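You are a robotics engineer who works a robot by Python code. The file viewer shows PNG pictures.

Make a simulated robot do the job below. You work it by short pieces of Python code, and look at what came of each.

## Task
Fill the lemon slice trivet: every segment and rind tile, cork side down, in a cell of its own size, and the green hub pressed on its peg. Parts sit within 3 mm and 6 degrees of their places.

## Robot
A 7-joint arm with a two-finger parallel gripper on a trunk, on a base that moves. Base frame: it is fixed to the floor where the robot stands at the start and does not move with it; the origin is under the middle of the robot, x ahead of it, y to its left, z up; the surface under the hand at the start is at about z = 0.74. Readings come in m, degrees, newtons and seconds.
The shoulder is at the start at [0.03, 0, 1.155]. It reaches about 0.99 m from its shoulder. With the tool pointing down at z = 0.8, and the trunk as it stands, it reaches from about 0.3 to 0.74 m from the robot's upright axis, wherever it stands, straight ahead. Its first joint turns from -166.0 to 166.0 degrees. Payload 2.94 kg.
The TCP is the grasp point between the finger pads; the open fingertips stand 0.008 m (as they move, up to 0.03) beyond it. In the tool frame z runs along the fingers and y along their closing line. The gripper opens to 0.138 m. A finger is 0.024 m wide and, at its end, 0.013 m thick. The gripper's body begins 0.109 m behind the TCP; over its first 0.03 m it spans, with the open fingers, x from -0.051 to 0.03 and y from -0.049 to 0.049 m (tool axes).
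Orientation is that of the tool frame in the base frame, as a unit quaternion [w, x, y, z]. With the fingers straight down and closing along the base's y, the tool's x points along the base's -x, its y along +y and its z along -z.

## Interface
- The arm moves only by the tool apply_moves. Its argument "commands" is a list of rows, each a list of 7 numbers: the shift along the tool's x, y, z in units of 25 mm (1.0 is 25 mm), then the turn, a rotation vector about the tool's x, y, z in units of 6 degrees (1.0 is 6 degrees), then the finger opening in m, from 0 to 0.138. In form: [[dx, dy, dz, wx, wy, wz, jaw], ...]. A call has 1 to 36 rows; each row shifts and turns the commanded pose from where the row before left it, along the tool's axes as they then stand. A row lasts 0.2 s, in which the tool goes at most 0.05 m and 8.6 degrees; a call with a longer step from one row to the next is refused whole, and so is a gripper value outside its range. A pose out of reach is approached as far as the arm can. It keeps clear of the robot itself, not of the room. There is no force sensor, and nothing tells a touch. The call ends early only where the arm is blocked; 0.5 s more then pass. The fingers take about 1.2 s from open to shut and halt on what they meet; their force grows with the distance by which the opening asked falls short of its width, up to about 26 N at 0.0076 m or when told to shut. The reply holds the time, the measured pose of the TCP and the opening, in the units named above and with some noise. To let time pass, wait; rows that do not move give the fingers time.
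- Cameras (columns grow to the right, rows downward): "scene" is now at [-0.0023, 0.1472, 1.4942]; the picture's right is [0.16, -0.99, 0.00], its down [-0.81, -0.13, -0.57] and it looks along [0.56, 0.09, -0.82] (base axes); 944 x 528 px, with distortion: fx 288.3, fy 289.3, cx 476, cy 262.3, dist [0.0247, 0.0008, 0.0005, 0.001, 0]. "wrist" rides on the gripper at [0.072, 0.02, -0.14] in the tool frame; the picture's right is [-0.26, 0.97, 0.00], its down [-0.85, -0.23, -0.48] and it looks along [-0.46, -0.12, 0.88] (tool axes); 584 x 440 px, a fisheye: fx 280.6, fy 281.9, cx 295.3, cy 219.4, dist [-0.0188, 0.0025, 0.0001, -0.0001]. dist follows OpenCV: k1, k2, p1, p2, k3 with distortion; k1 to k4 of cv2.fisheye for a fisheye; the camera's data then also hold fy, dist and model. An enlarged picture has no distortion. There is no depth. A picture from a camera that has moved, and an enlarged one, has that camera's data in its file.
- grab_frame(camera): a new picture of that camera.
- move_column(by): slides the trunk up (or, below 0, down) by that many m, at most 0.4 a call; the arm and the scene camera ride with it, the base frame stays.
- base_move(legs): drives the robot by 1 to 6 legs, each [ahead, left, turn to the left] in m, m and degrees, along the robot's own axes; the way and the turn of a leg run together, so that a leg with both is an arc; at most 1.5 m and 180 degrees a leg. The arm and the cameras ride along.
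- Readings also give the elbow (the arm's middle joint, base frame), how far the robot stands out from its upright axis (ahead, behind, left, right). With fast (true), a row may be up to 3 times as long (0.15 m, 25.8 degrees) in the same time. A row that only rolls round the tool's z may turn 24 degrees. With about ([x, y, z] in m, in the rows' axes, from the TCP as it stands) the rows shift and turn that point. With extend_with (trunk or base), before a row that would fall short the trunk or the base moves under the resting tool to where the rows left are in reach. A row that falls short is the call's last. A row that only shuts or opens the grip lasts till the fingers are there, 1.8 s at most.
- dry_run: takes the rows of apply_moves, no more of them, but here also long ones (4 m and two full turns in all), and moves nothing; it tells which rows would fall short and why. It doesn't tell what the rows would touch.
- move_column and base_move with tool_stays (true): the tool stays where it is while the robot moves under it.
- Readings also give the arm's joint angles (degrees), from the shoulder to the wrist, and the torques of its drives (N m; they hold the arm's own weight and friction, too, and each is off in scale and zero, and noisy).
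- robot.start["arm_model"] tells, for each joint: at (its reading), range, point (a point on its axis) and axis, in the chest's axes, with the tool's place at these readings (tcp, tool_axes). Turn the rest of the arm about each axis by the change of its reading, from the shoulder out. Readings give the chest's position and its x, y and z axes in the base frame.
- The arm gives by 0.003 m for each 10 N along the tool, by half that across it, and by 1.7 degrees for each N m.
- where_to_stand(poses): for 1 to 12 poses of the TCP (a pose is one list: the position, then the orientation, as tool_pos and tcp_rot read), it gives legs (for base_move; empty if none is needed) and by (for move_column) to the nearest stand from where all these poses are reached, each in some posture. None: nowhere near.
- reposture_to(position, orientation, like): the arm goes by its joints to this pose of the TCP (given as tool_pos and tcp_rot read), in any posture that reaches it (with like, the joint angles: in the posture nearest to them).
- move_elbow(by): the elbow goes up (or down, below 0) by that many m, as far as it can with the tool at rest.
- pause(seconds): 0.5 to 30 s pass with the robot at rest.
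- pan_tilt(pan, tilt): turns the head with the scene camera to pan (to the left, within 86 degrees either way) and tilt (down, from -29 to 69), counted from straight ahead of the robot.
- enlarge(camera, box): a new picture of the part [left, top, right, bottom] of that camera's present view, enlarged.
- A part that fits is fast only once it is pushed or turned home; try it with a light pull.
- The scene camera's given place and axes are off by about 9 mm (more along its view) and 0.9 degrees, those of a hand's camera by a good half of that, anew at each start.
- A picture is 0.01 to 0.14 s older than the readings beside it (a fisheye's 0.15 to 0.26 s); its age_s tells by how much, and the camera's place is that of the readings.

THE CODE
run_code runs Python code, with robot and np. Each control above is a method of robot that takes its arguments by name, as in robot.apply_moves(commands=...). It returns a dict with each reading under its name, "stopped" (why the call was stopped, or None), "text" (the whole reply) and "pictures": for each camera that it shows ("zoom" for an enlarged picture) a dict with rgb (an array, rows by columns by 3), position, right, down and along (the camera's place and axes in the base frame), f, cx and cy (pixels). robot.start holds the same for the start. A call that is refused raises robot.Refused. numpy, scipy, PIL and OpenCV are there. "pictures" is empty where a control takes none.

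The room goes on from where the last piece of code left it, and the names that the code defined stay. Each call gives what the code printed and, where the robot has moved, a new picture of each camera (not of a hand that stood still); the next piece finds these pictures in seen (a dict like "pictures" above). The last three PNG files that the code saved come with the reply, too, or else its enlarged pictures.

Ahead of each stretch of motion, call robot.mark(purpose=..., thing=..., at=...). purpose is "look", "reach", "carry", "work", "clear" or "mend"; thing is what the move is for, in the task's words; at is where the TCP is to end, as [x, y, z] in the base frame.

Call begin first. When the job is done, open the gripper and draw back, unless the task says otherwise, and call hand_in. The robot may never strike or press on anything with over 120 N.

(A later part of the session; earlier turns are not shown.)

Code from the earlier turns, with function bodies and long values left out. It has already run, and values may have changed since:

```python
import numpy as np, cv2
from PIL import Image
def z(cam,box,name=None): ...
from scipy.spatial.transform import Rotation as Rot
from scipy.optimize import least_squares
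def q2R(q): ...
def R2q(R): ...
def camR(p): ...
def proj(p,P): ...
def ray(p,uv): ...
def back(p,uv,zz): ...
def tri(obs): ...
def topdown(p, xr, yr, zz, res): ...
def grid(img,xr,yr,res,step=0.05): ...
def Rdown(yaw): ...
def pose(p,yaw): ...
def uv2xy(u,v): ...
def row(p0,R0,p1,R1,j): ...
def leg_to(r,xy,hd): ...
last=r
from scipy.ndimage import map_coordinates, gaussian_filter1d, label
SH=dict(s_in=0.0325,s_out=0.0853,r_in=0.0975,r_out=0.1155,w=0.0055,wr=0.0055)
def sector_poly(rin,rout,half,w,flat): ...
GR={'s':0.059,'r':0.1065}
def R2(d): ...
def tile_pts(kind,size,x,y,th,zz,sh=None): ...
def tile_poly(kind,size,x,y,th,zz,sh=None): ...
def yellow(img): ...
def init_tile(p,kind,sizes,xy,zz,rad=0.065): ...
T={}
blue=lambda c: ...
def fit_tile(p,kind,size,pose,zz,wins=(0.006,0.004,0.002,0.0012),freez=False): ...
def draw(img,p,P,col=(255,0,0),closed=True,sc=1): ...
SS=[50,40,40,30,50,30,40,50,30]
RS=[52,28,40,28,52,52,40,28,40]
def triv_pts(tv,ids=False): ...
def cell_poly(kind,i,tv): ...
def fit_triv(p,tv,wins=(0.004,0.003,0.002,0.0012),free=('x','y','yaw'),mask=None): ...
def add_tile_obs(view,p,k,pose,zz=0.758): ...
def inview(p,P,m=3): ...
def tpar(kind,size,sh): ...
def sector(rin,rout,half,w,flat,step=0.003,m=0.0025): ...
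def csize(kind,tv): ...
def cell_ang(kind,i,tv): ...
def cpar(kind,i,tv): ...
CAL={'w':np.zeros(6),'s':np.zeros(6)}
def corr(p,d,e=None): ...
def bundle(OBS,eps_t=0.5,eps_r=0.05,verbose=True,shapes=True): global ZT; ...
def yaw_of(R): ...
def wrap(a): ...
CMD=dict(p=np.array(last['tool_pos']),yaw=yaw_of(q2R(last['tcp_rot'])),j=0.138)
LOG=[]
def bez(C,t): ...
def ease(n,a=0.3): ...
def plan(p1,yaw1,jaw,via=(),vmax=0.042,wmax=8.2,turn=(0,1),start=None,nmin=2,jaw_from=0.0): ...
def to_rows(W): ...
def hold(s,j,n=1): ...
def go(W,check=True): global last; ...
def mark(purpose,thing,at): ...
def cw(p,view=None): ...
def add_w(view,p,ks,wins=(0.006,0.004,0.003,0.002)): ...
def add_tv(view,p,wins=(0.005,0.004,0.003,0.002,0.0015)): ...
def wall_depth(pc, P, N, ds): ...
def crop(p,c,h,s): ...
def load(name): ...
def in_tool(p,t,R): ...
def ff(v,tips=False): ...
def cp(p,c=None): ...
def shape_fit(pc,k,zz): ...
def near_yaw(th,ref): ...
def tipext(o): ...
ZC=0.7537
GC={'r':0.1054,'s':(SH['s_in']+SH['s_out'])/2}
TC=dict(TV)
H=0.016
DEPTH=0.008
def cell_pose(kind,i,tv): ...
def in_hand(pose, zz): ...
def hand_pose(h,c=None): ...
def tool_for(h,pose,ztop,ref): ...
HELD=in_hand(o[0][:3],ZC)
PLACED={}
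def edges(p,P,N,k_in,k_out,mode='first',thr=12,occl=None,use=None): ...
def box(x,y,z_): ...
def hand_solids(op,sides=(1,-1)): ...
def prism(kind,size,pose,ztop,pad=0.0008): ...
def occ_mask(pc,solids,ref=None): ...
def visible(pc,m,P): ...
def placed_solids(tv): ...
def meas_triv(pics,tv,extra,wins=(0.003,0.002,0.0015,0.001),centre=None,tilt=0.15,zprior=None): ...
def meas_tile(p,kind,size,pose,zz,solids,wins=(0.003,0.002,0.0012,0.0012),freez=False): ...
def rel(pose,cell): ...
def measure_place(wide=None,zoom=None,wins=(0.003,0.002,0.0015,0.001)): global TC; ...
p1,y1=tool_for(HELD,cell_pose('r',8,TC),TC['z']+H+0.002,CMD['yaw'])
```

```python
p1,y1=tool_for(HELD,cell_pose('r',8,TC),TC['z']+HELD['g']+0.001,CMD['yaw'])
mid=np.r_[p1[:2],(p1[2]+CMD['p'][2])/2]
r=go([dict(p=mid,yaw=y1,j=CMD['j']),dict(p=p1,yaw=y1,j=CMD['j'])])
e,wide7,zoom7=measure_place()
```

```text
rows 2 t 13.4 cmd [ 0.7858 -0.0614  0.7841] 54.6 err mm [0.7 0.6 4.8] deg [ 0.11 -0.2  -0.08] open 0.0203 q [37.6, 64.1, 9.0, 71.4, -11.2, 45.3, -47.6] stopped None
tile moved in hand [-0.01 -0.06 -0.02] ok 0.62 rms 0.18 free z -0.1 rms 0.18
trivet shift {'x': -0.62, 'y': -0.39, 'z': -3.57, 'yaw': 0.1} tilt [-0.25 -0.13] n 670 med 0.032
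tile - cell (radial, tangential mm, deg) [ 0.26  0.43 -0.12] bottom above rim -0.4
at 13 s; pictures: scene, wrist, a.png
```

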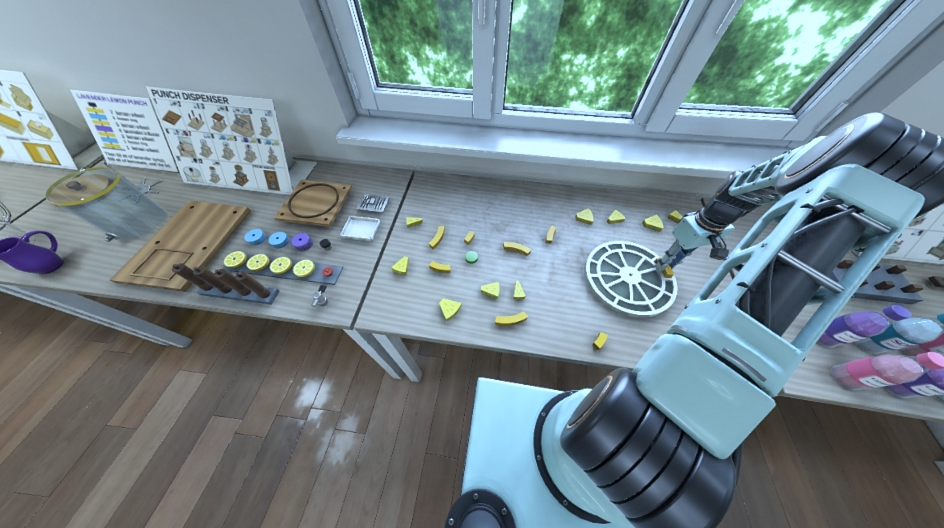

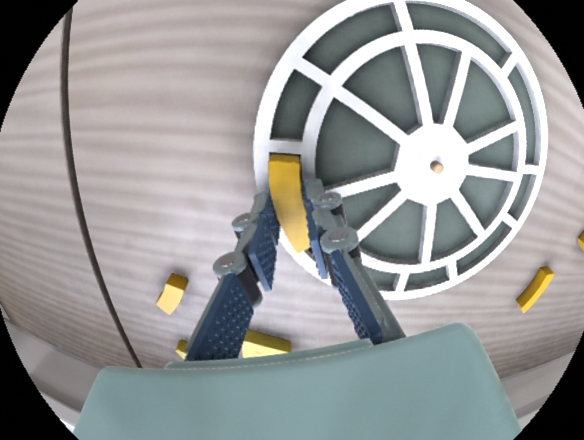

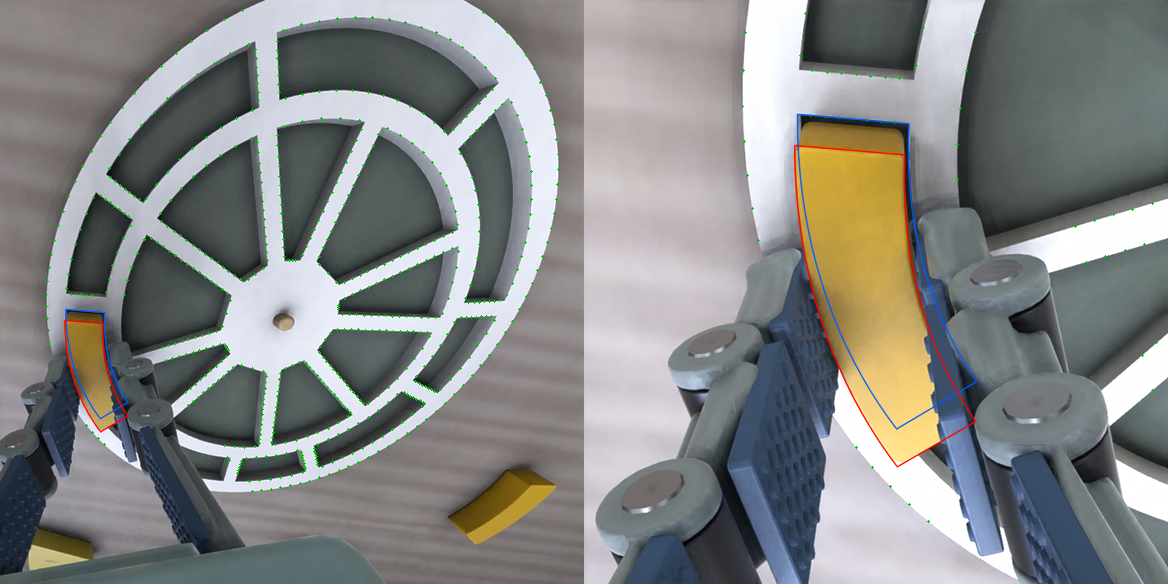

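```python
print(last['text'])
a=z('wrist',[260,130,320,190]); b=z('wrist',[270,205,340,275]); s=z('scene',[648,256,692,284])
Image.fromarray(np.hstack([a['rgb'],b['rgb']])).save('a.png'); Image.fromarray(s['rgb']).save('b.png')
for l in LOG[-4:]: print(l[1]['joint torques'],l[1]['tool_pos'],l[2].get('position'))
```

```text
t: 13.4
tool_pos: [0.7865, -0.0608, 0.7889]
tcp_rot: [0.002, -0.458, 0.889, 0.0]
opening: 0.0203
joint angles: [37.6, 64.1, 9.0, 71.4, -11.2, 45.3, -47.6]
joint torques: [0.09, -18.98, 1.31, -5.19, 0.12, -0.58, -0.06]
elbow: [0.5131, -0.0867, 1.281]
joints allow a turn about the tool's z of: [260.0, -150.0]
trunk travel left (down, up): [-0.375, 0.079]
robot x, y, heading: [0.1505, -0.0757, 32.4]
stands out: [0.598, 0.283, 0.283, 0.381]
chest position: [0.1519, -0.0797, 1.1539]
chest axes: [[0.8431, 0.5378, 0.0009], [-0.5378, 0.8431, -0.0005], [-0.001, 0.0, 1.0]]
head pan, tilt: [9.0, 55.6]
[0.59, -15.77, 0.49, -2.14, 0.12, -0.01, -0.01] [0.4943, 0.0955, 0.7707] None
[0.02, -23.96, 1.53, -5.99, 0.06, -0.15, 0.04] [0.7865, -0.0626, 0.7958] None
[0.8, -23.61, 1.41, -6.03, 0.1, -0.1, -0.04] [0.7857, -0.0605, 0.793] None
[0.09, -18.98, 1.31, -5.19, 0.12, -0.58, -0.06] [0.7865, -0.0608, 0.7889] None
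at 13 s; pictures: a.png, b.png
```

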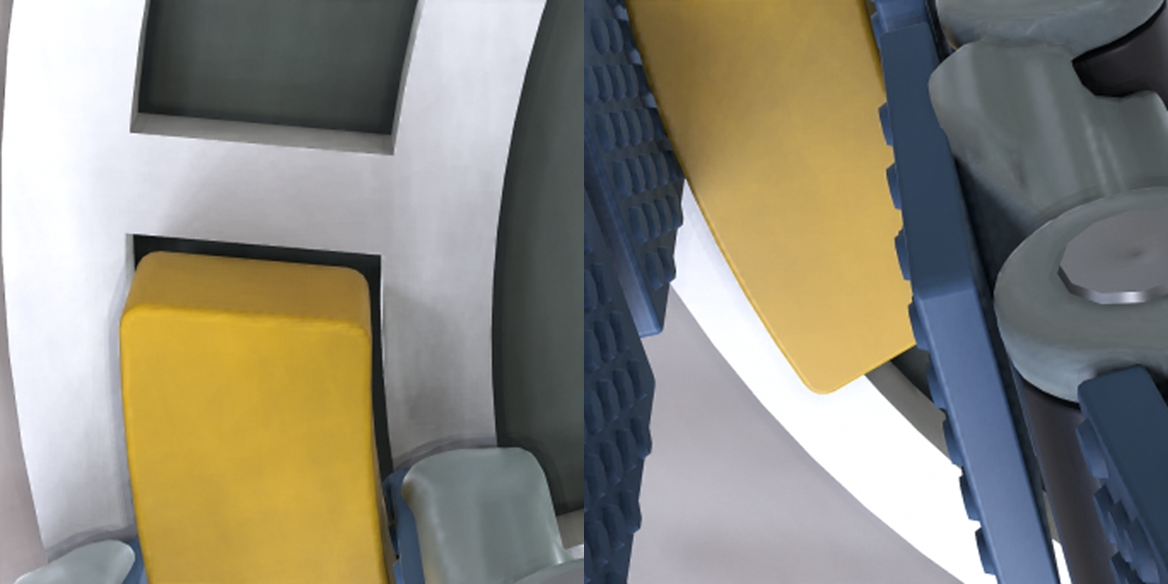

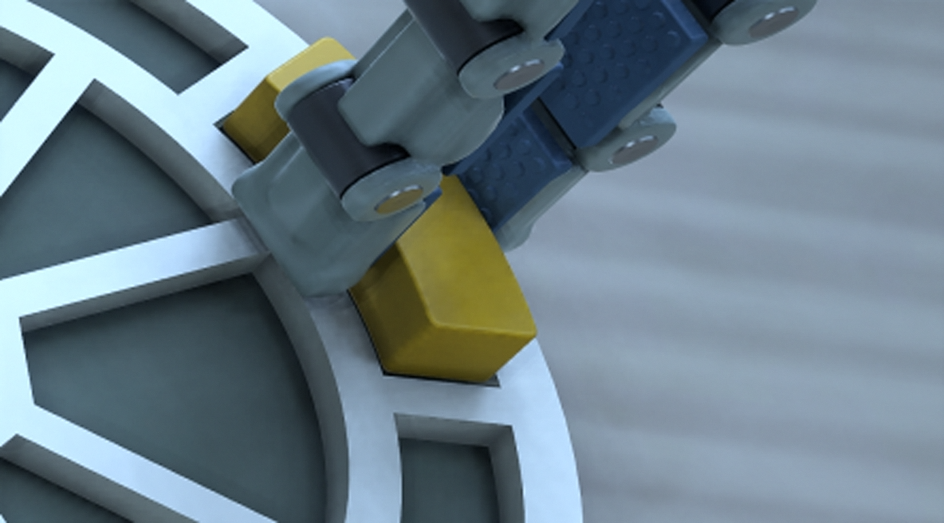

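```python
TC['z']+=0.0035
cell=cell_pose('r',8,TC); aim=cell.copy(); aim[:2]+=R2(cell[2])@[-0.0003,-0.0001]
p1,y1=tool_for(HELD,aim,TC['z']+HELD['g']+0.001,CMD['yaw'])
up=np.r_[p1[:2],CMD['p'][2]+0.0035]
r=go([dict(p=up,yaw=y1,j=CMD['j']),dict(p=up-[0,0,0.001],yaw=y1,j=CMD['j']),dict(p=p1,yaw=y1,j=CMD['j'])])
print(r['joint torques'])
e,wide7,zoom7=measure_place()
```

```text
rows 3 t 14.2 cmd [ 0.785  -0.0615  0.7841] 54.7 err mm [1.1 0.7 4.8] deg [ 0.16 -0.31 -0.2 ] open 0.0203 q [37.6, 63.9, 9.0, 71.7, -11.2, 45.1, -47.6] stopped None
[0.9, -18.12, 0.96, -4.2, -0.03, -0.06, -0.06]
tile moved in hand [ 0.   -0.01  0.01] ok 0.62 rms 0.18 free z -0.2 rms 0.18
trivet shift {'x': -0.53, 'y': -0.32, 'z': -3.62, 'yaw': 0.12} tilt [-0.33 -0.17] n 675 med 0.031
tile - cell (radial, tangential mm, deg) [-0.05  0.24 -0.11] bottom above rim -0.4
at 14 s; pictures: scene, wrist, a.png
```

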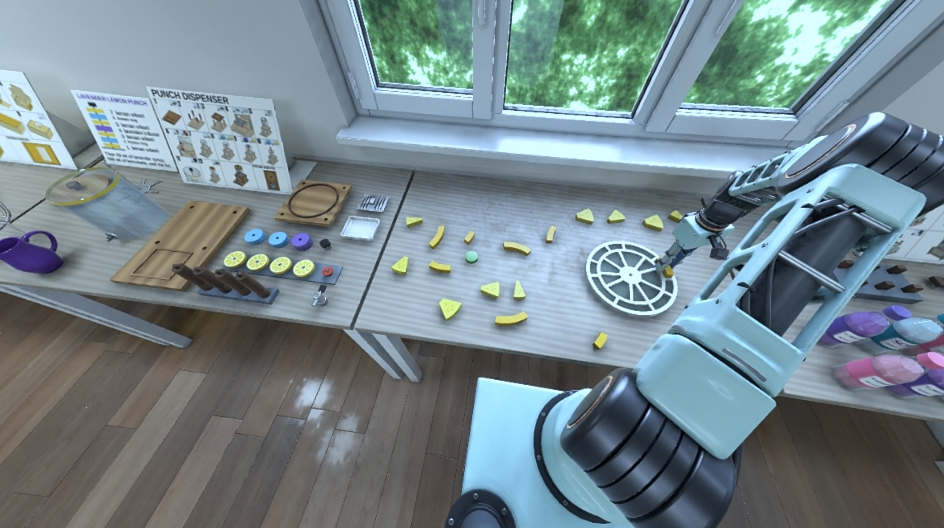

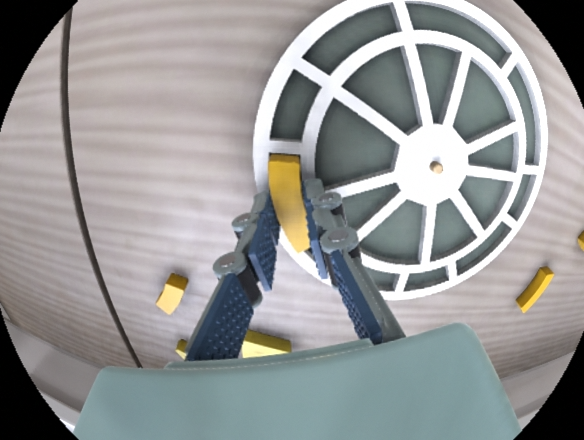

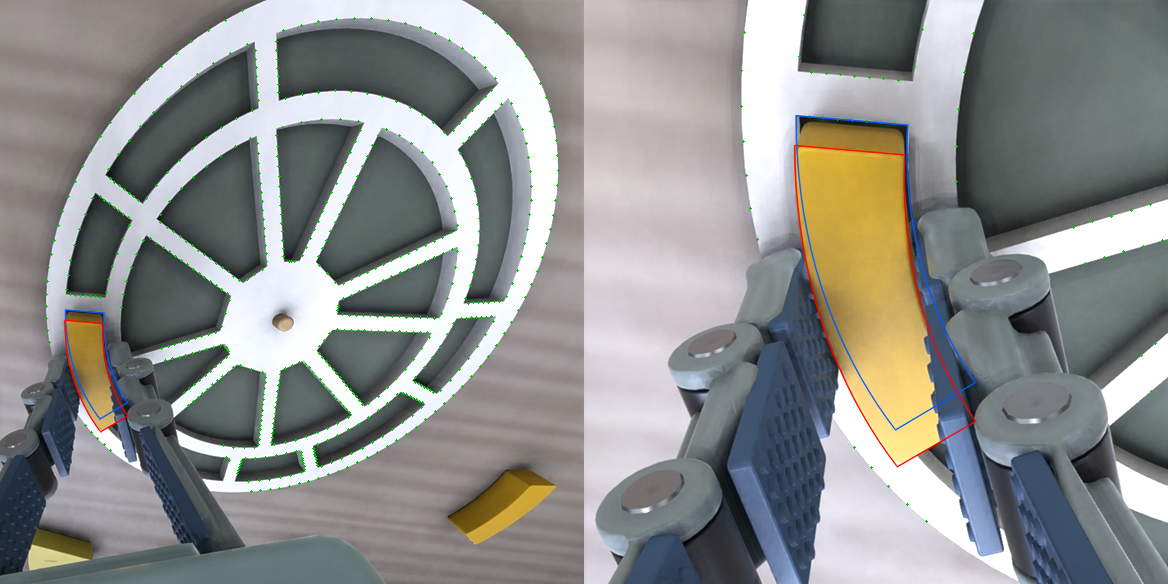

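```python
sw=z('scene',[575,232,695,322]); s=z('scene',[648,256,692,284]); sw['cam']=s['cam']='scene'
def scene_to_cmd(pics,tv,extra=()):
    # scene camera pose that makes the trivet (as the hand camera has it) fit
    d=np.zeros(6); base=[corr(p,CAL['s']) for p in pics]; c0=np.array([tv['x'],tv['y'],tv['z']]); P,N=triv_pts(tv)
    def mv(p,d):
        R=Rot.from_rotvec(d[3:],degrees=True).as_matrix(); return in_tool(p,c0+R@(p['position']-c0)+d[:3]*1e-3,R@camR(p))
    for w in (0.005,0.004,0.003,0.002,0.0015,0.001):
        D=[]
        for p in base:
            pc=mv(p,d); use=visible(pc,occ_mask(pc,list(extra)+placed_solids(tv)),P); D.append(edges(pc,P,N,w,w,mode='white',use=use,occl=lambda c:min(c[0],c[1])-c[2]>30))
        f=lambda v:np.concatenate([((proj(mv(p,v),P[ok])-e[ok])*n[ok]).sum(1)/sc[ok]*1000 for p,(e,n,ok,sc) in zip(base,D)]+[v[:3]*0.05,v[3:]*1.0])
        so=least_squares(f,d,loss='cauchy',f_scale=0.3 if w<0.0025 else 1.5); d=so.x
    print('scene fit',d.round(2),np.median(np.abs(so.fun)).round(3)); return [mv(p,d) for p in base]
pose_,zt_=hand_pose(HELD)
pw_,ps_=scene_to_cmd([sw,s],TC,hand_solids(0.02)+prism('r',40,pose_,zt_))
im=cv2.resize(s['rgb'],None,fx=1.5,fy=1.5,interpolation=cv2.INTER_CUBIC); Rt=Rdown(CMD['yaw'])
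for e_,col in((tipext(0.02),(255,0,0)),(tipext(0.02)+0.0046,(0,255,0))):
    for sg in (1,-1):
        draw(im,ps_,np.array([[.012,sg*.0101,e_],[.012,sg*.0231,e_],[-.012,sg*.0231,e_],[-.012,sg*.0101,e_]])@Rt.T+CMD['p'],col,sc=1.5)
draw(im,ps_,tile_poly('r',40,*pose_,zt_),(255,255,255),sc=1.5); draw(im,ps_,cell_poly('r',8,TC),(0,90,255),sc=1.5)
Image.fromarray(im).save('a.png'); Image.fromarray(cv2.resize(s['rgb'],None,fx=1.5,fy=1.5,interpolation=cv2.INTER_CUBIC)).save('b.png')
```

```text
scene fit [-5.1  -1.24 -2.99  0.    0.06  0.06] 0.039
at 14 s; pictures: a.png, b.png
```

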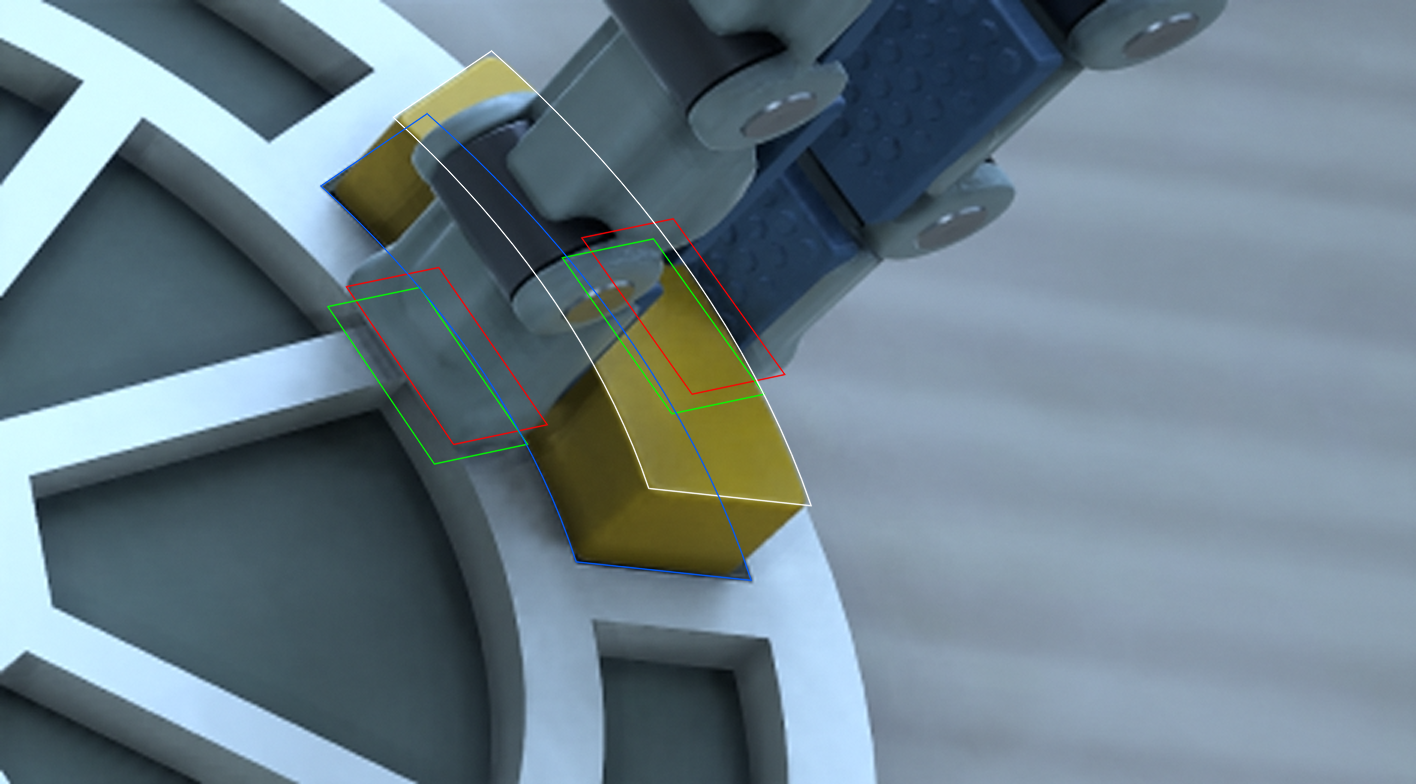

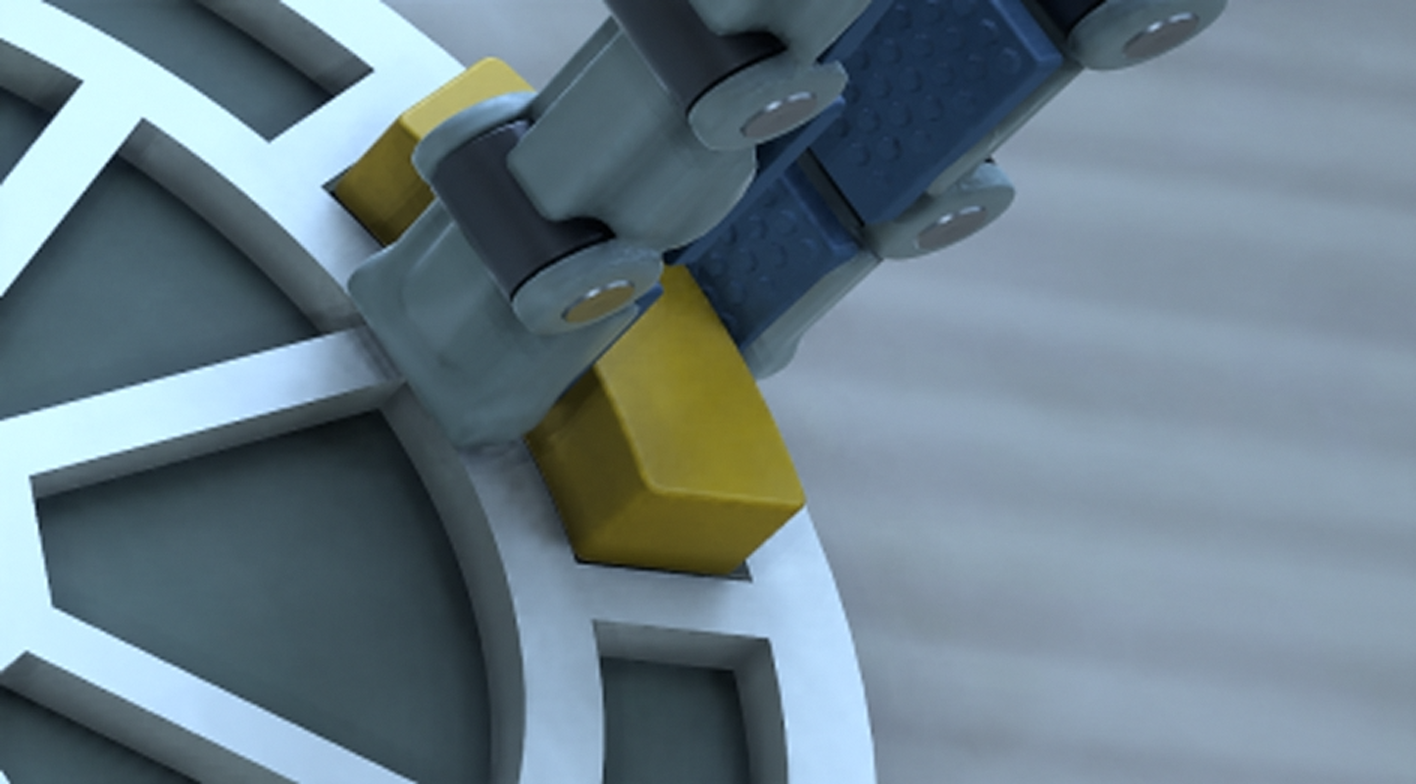

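```python
mark('clear','rind tile',CMD['p'])
r=go(hold(CMD,0.0245,1)); print(r['joint torques'])
zoom8=z('wrist',[212,125,372,285]); wide8=z('wrist',[230,20,530,320]); s=z('scene',[648,256,692,284])
tv,tl,n,med,D=meas_triv([wide8,zoom8],{**TC,'z':TC['z']+0.0018},hand_solids(0.0245)+prism('r',40,pose_,zt_),centre=cell[:2],wins=(0.004,0.003,0.002,0.001))
print({k:round(float(tv[k]-TC[k])*(1 if k=='yaw' else 1000),2) for k in('x','y','z','yaw')},tl,med)
Image.fromarray(np.hstack([zoom7['rgb'],zoom8['rgb']])).save('a.png'); Image.fromarray(s['rgb']).save('b.png')
```

```text
rows 1 t 14.8 cmd [ 0.785  -0.0615  0.7841] 54.7 err mm [1.2 0.7 4.9] deg [ 0.11 -0.2   0.06] open 0.0249 q [37.6, 64.0, 9.0, 71.5, -11.3, 45.2, -47.8] stopped None
[1.02, -17.87, 0.95, -3.5, -0.03, -0.09, -0.07]
{'x': 0.27, 'y': 0.64, 'z': -0.04, 'yaw': -0.36} [-0.1199  0.0517] 0.030216277990072506
at 15 s; pictures: scene, wrist, a.png, b.png
```

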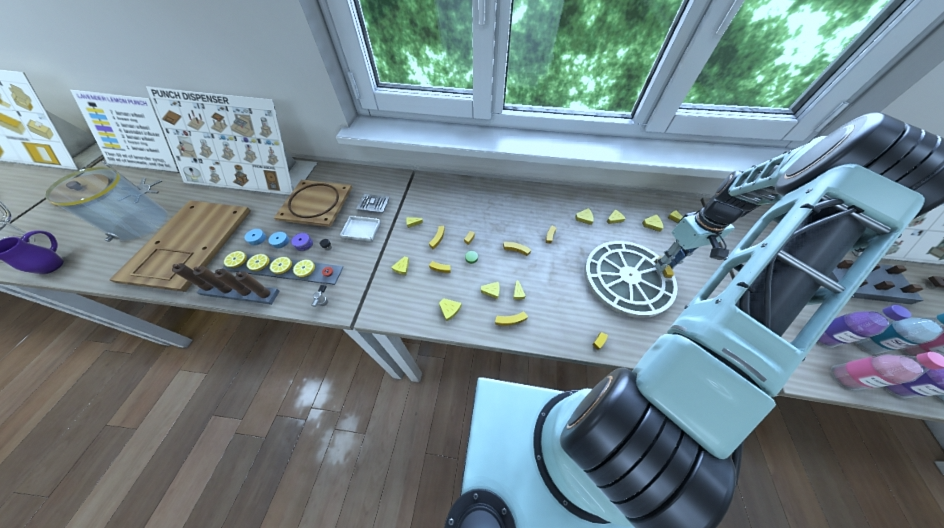

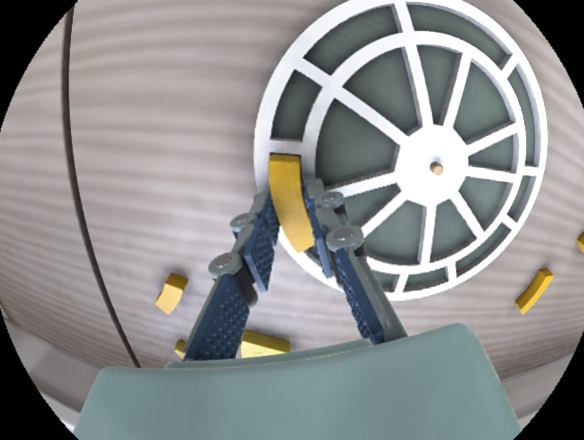

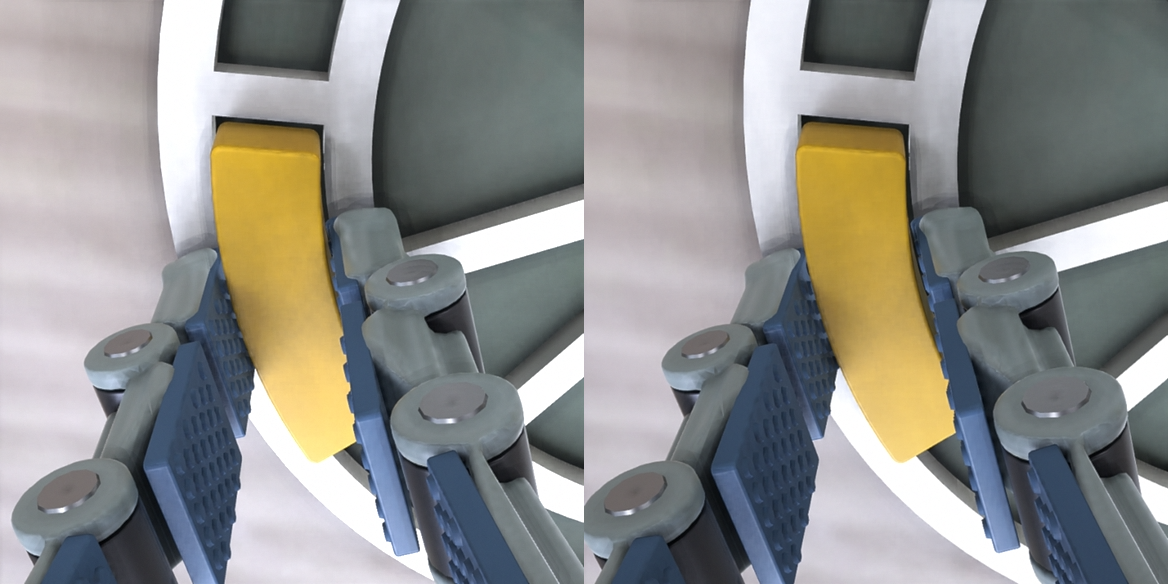

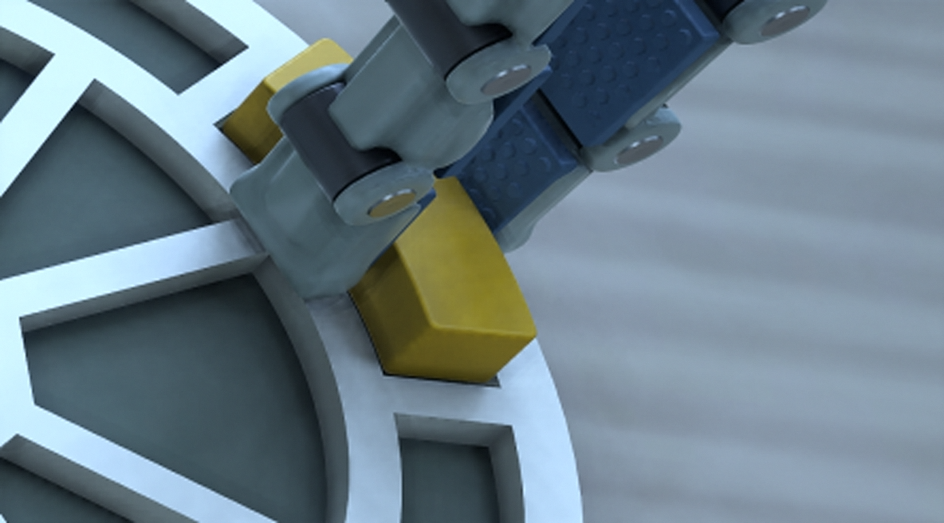

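```python
EXTRA=0.0046
def tipext(o): return EXTRA+0.0293-(0.065-np.sqrt(0.065**2-((o-0.0415)/2)**2))
TIP={'r':tipext(0.02),'s':tipext(0.054)}; print(TIP)
TC=tv; TC['z']+=0.0036
p=CMD['p'].copy()
r=go([dict(p=p+[0,0,0.003],yaw=CMD['yaw'],j=CMD['j']),dict(p=p+[0,0,0.0055],yaw=CMD['yaw'],j=CMD['j'])]); print(r['joint torques'])
zoom9=z('wrist',[212,125,372,285]); s=z('scene',[648,256,692,284])
Image.fromarray(np.hstack([zoom8['rgb'],zoom9['rgb']])).save('a.png'); Image.fromarray(s['rgb']).save('b.png')
```

```text
{'r': np.float64(0.033004894508921856), 's': np.float64(0.033598821473037666)}
rows 2 t 15.7 cmd [ 0.785  -0.0615  0.7896] 54.7 err mm [-0.2  1.5  1.2] deg [ 0.05 -0.1   0.06] open 0.0249 q [37.5, 63.7, 9.0, 71.7, -11.3, 45.4, -47.7] stopped None
[0.52, -23.53, 1.52, -5.56, 0.13, -0.17, 0.01]
at 16 s; pictures: scene, wrist, a.png, b.png
```

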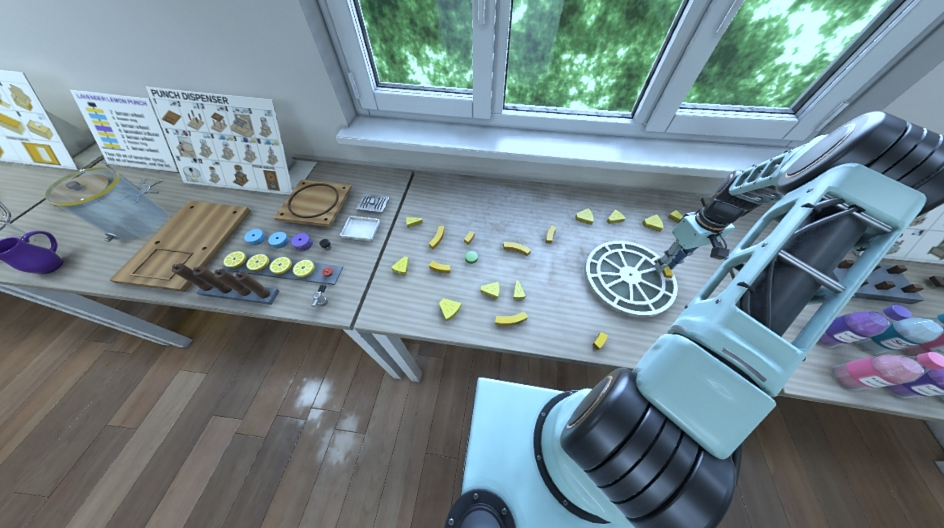

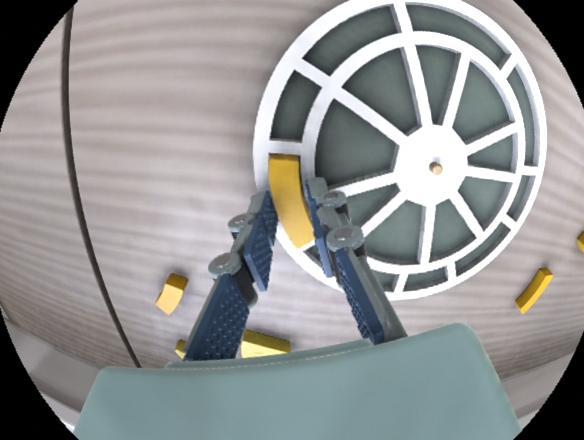

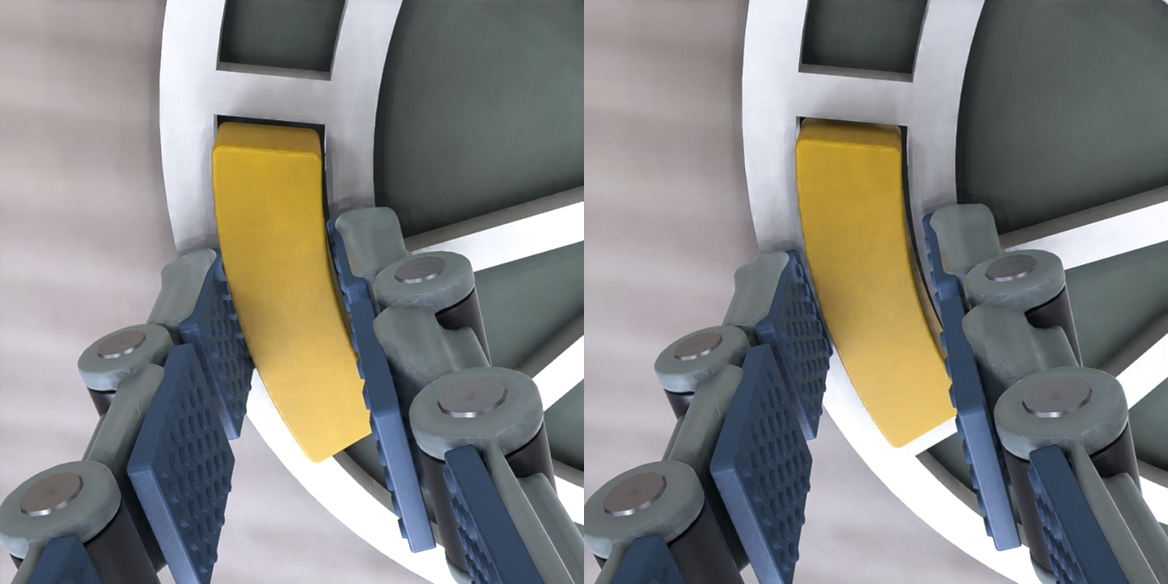

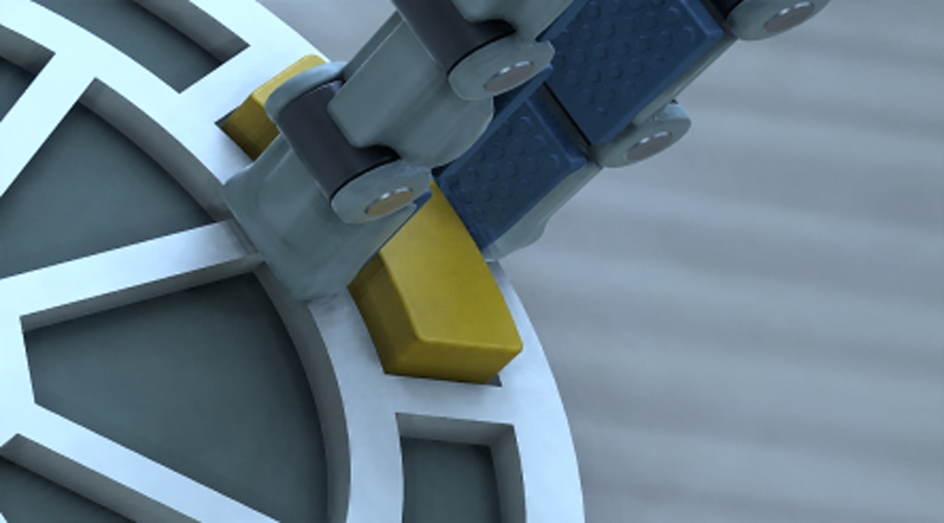

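```python
wide9=z('wrist',[230,20,530,320]); sw=z('scene',[575,232,695,322]); sw['cam']=s['cam']='scene'
cell=cell_pose('r',8,TC); pr=prism('r',40,cell,TC['z']+0.011)
tv,tl,n,med,D=meas_triv([wide9,zoom9],TC,hand_solids(0.0249)+pr,centre=cell[:2],wins=(0.004,0.003,0.002,0.001))
print({k:round(float(tv[k]-TC[k])*(1 if k=='yaw' else 1000),2) for k in('x','y','z','yaw')},tl,med); TC=tv; cell=cell_pose('r',8,TC)
pw_,ps_=scene_to_cmd([sw,s],TC,hand_solids(0.0249)+pr)
def stereo_tile(pcs,masks,kind,size,pose,zz,wins=(0.003,0.002,0.0012,0.001),tilt=True):
    x=np.r_[pose,zz,0,0]
    def pts(x):
        P,N=tile_pts(kind,size,*x[:4]); P[:,2]+=((P[:,:2]-x[:2])@R2(x[2]))@np.radians(x[4:6]); return P,N
    for w in wins:
        P,N=pts(x); D=[edges(pc,P,N,w,w,use=visible(pc,m,P),thr=6) for pc,m in zip(pcs,masks)]
        up=lambda v:x+v*[1e-3,1e-3,1,1e-3,1,1]
        f=lambda v:np.concatenate([((proj(pc,pts(up(v))[0][ok])-e[ok])*n[ok]).sum(1)/sc[ok]*1000 for pc,(e,n,ok,sc) in zip(pcs,D)]+[v*0.01,up(v)[4:]*(0.05 if tilt else 100)])
        so=least_squares(f,np.zeros(6),loss='soft_l1',f_scale=0.3); x=up(so.x)
    return x,[d[2].mean().round(2) for d in D],np.median(np.abs(so.fun)),pts(x)[0]
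pcs=[cp(zoom9),ps_]; ms=[occ_mask(pc,hand_solids(0.0249,(1,))) for pc in pcs]
for tl_ in (False,True):
    x_,oks,med,Pp=stereo_tile(pcs,ms,'r',40,cell,TC['z']+0.0105,tilt=tl_); print(rel(x_,cell).round(2),'proud %.1f'%((x_[3]-TC['z'])*1000),'tilt',x_[4:].round(1),oks,round(med,2))
im=s['rgb'].copy()
for dz_,col in((0.008,(0,255,0)),(x_[3]-TC['z'],(255,0,0))): draw(im,ps_,tile_poly('r',40,*x_[:3],TC['z']+dz_),col)
Image.fromarray(im).save('a.png')
P,N,I=triv_pts(TC,True); ds=np.arange(0,0.014,0.0005)
for pc in (cp(wide9),pw_,ps_):
    o=wall_depth(pc,P[(I!='rim')&(I!='r8')],N[(I!='rim')&(I!='r8')],ds); print('cell',[(round(float(d)*1000,1),int(c[0])) for d,c in zip(ds,o) if 0.002<d<0.011])
```

```text
{'x': 0.34, 'y': -0.16, 'z': 1.5, 'yaw': 0.14} [-0.1168 -0.0509] 0.029669873273957925
scene fit [-4.46 -0.77  2.08  0.    0.06 -0.17] 0.04
[0.39 0.44 0.25] proud 9.7 tilt [-0. -0.] [np.float64(0.8), np.float64(0.4)] 0.09
[0.42 0.35 0.04] proud 9.7 tilt [-1.3 -0.3] [np.float64(0.82), np.float64(0.4)] 0.07
cell [(2.5, 81), (3.0, 79), (3.5, 77), (4.0, 75), (4.5, 74), (5.0, 73), (5.5, 73), (6.0, 72), (6.5, 69), (7.0, 64), (7.5, 59), (8.0, 53), (8.5, 52), (9.0, 52), (9.5, 53), (10.0, 55), (10.5, 57)]
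cell [(2.5, 60), (3.0, 59), (3.5, 57), (4.0, 55), (4.5, 54), (5.0, 53), (5.5, 51), (6.0, 50), (6.5, 49), (7.0, 46), (7.5, 41), (8.0, 35), (8.5, 31), (9.0, 31), (9.5, 33), (10.0, 34), (10.5, 36)]
cell [(2.5, 0), (3.0, 0), (3.5, 0), (4.0, 0), (4.5, 0), (5.0, 0), (5.5, 0), (6.0, 0), (6.5, 0), (7.0, 0), (7.5, 0), (8.0, 0), (8.5, 0), (9.0, 0), (9.5, 0), (10.0, 0), (10.5, 0)]
at 16 s; pictures: a.png
```

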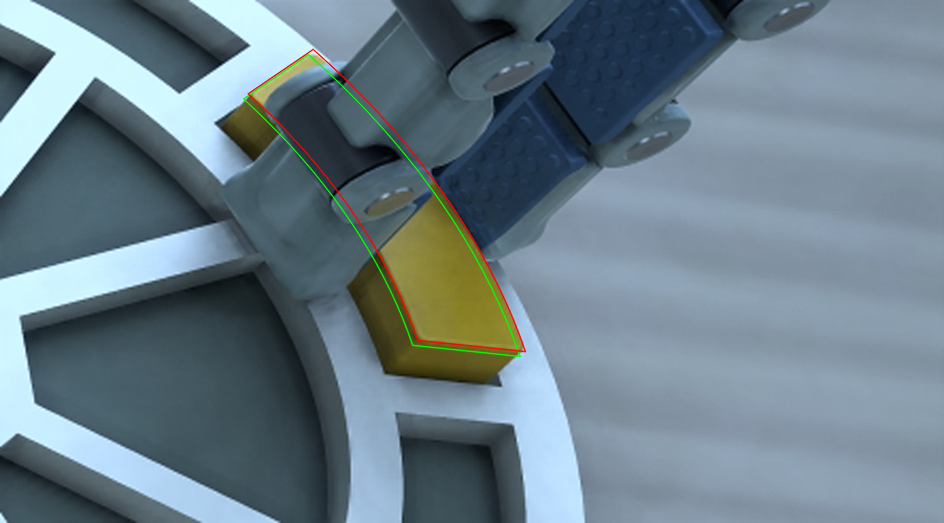

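```python
H=0.018; DEPTH=0.008; PLACED[('r',8)]='r7'
M2C=dict(c=np.array([0.4,0.08]),d=np.array([-0.0028,0.0006]),a=-0.33)
def m2c(p): return np.r_[M2C['c']+M2C['d']+R2(M2C['a'])@(p[:2]-M2C['c']),p[2]+M2C['a']]
def plan2(B,yaw1,jaw,vmax=0.044,wmax=8.3,turn=(0,1),jaw_at=0.0,slow=None,nmin=2):
    s=CMD; ds=np.r_[0,np.linalg.norm(np.diff(B,axis=0),axis=1)]; S_=np.cumsum(ds); Lt=S_[-1]
    a,b=turn; Y=s['yaw']+(yaw1-s['yaw'])*np.clip((S_-a)/max(Lt-a-b,1e-6),0,1)
    cost=np.cumsum(np.maximum(ds/vmax,np.r_[0,np.abs(np.diff(Y))]/wmax)+1e-9)
    for n in range(nmin,80):
        e=ease(n,min(0.3,2.2/n))
        if np.diff(np.r_[0,e]).max()*cost[-1]<=1: break
    c=e*cost[-1]; Pn=np.stack([np.interp(c,cost,B[:,i]) for i in range(3)],1); Yn=np.interp(c,cost,Y); Sn=np.interp(c,cost,S_)
    return [dict(p=a_,yaw=b_,j=(jaw if g>=jaw_at else s['j'])) for a_,b_,g in zip(Pn,Yn,Sn)]
def arch(p1,up,down,top,bulge=None):
    p0=CMD['p']; a=p0+[0,0,up]; b=np.array(p1)+[0,0,down]; t=np.linspace(0,1,400); u=np.linspace(0,1,40)[:,None]
    C=[a,np.r_[a[:2],top]]+([] if bulge is None else [np.r_[bulge,top]])+[np.r_[b[:2],top],b]
    return np.vstack([p0+(a-p0)*u,bez(C,t)[1:],(b+(p1-b)*u)[1:]])
NAME={'r':'rind tile','s':'segment'}; PRE={'r':0.036,'s':0.070}; GRIP={'r':0.0175,'s':0.0515}
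def grasp_pose(kind,x,g,ref,zc=None):
    return np.r_[x[:2]+R2(x[2])@[GC[kind]-GR[kind],0],(zc or ZC)-g+TIP[kind]],near_yaw(x[2],ref)
def reach(k,ref,g=0.009,bulge=None,top=0.855):
    t=T[k]; kind=t['kind']; x=t.get('cmd',m2c(t['pose'])); pg,yg=grasp_pose(kind,x,g,ref); hp=np.r_[pg[:2],ZC+TIP[kind]+0.022]
    mark('reach',NAME[kind],pg)
    go(plan2(arch(hp,0.014,0.004,top,bulge),yg,PRE[kind],turn=(0.016,0.004),jaw_at=0.035))
    return look_pick(k,x)
def look_pick(k,x):
    t=T[k]; kind=t['kind']; p=z('wrist',[212,105,382,275]); sol=hand_solids(last['opening'])
    o=meas_tile(p,kind,t['size'],x,ZC,sol,wins=(0.007,0.005,0.003,0.002,0.0012)); oz=meas_tile(p,kind,t['size'],o[0][:3],ZC,sol,wins=(0.0012,0.0012),freez=True)
    print(k,'found',o[0].round(4),'vs plan',rel(o[0],x).round(1),'ok %.2f rms %.2f'%o[1:3],'free z %.1f rms %.2f'%((oz[0][3]-ZC)*1000,oz[2]))
    t['cmd']=o[0][:3]; t['zfree']=oz[0][3]; t['q']=o[1:3]; im=p['rgb'].copy(); draw(im,cp(p),tile_poly(kind,t['size'],*o[0])); Image.fromarray(im).save('p.png'); return o
def grip(k,g,cell,zc=None):
    global HELD
    t=T[k]; kind=t['kind']; zc=zc or ZC; assert t['q'][0]>0.6 and t['q'][1]<0.5
    pg,yg=grasp_pose(kind,t['cmd'],g,CMD['yaw'],zc); mark('reach',NAME[kind],pg)
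    W=plan(pg,yg,CMD['j'],via=[pg+[0,0,0.025]],vmax=0.016); W+=hold(W[-1],GRIP[kind],1); go(W)
    assert last['opening']>GRIP[kind]+0.001, 'nothing held'
    p=z('wrist',[212,125,372,285]); o=meas_tile(p,kind,t['size'],t['cmd'],zc,hand_solids(last['opening'],(1,)),wins=(0.004,0.003,0.002,0.0012))
    print('gripped; tile vs before',rel(o[0],t['cmd']).round(2),'ok %.2f rms %.2f'%o[1:3]); Image.fromarray(p['rgb']).save('g.png')
    HELD=in_hand(o[0][:3],zc); HELD.update(k=k,kind=kind,size=t['size'],g=g,cell=cell); assert (SS if kind=='s' else RS)[cell]==t['size'] and (kind,cell) not in PLACED
    assert o[2]<0.6 and np.abs(rel(o[0],t['cmd'])[:2]).max()<4
def carry(ref=None,hover=0.005,top=0.862,bulge=None):
    h=HELD; p1,y1=tool_for(h,cell_pose(h['kind'],h['cell'],TC),TC['z']+H+hover,CMD['yaw'] if ref is None else ref)
    mark('carry',NAME[h['kind']],p1-[0,0,hover+DEPTH])
    go(plan2(arch(p1,0.022,0.016,top,bulge),y1,CMD['j'],turn=(0.02,0.016)))
    return measure_place(wins=(0.005,0.003,0.002,0.0015,0.001))[0]
for k in ('r8',): print(m2c(T[k]['pose']))
o=reach('r8',0)
```

```text
[  0.4679  -0.0318 271.164 ]
rows 10 t 18.2 cmd [ 0.4678 -0.0307  0.8087] 1.2 err mm [-0.6  0.7 -1.2] deg [-0.    0.11 -0.02] open 0.036 q [25.4, 35.6, -0.8, 140.7, 8.2, 3.8, -2.8] stopped None
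r8 found [  0.4677  -0.0317 271.4012   0.7537] vs plan [-0.2 -0.1  0.2] ok 1.00 rms 0.22 free z -2.5 rms 0.12
at 18 s; pictures: scene, wrist, p.png
```

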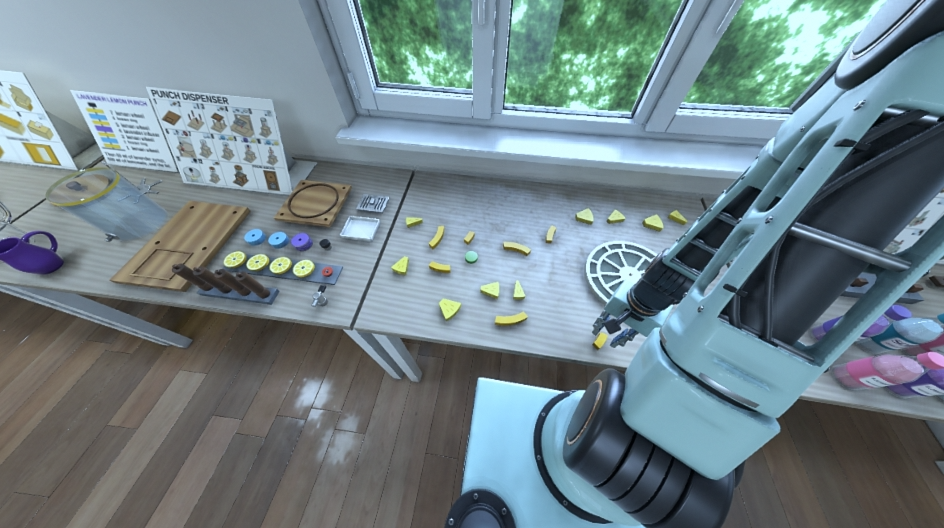

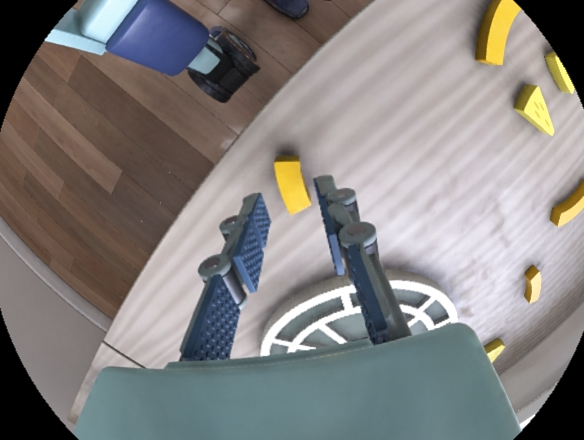

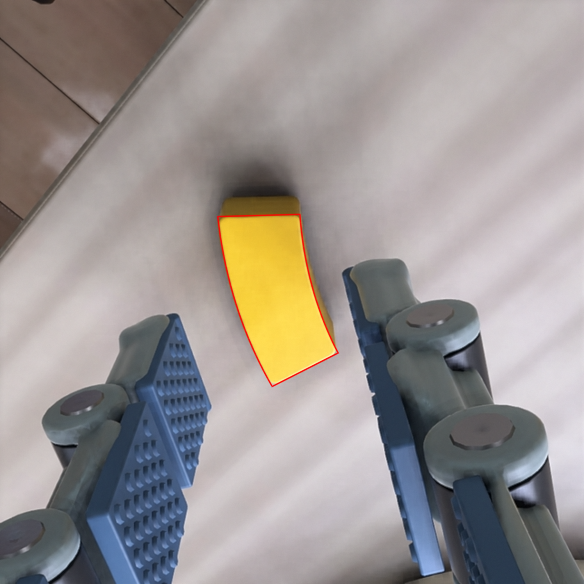

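```python
grip('r8',0.009,7)
e=carry()
```

```text
rows 3 t 19.6 cmd [ 0.4677 -0.0306  0.7777] 1.4 err mm [ 1.5 -0.3 -0.7] deg [ 0.11  0.23 -0.14] open 0.02 q [26.4, 41.9, 0.3, 139.0, 8.1, -0.7, -3.0] stopped None
gripped; tile vs before [ 0.57  0.15 -0.63] ok 0.63 rms 0.21
rows 10 t 22.1 cmd [ 0.7365 -0.0986  0.8031] 20.9 err mm [0.3 1.3 0.8] deg [-0.09 -0.13 -0.2 ] open 0.02 q [36.8, 55.7, 1.1, 86.0, -1.7, 38.3, -23.0] stopped None
tile moved in hand [ 0.   -0.01 -0.1 ] ok 0.63 rms 0.11 free z -0.5 rms 0.10
trivet shift {'x': 1.2, 'y': -0.52, 'z': -0.8, 'yaw': 0.15} tilt [0.11 0.17] n 701 med 0.026
tile - cell (radial, tangential mm, deg) [-0.9  -1.23 -0.26] bottom above rim 5.8
at 22 s; pictures: scene, wrist, g.png, a.png
```

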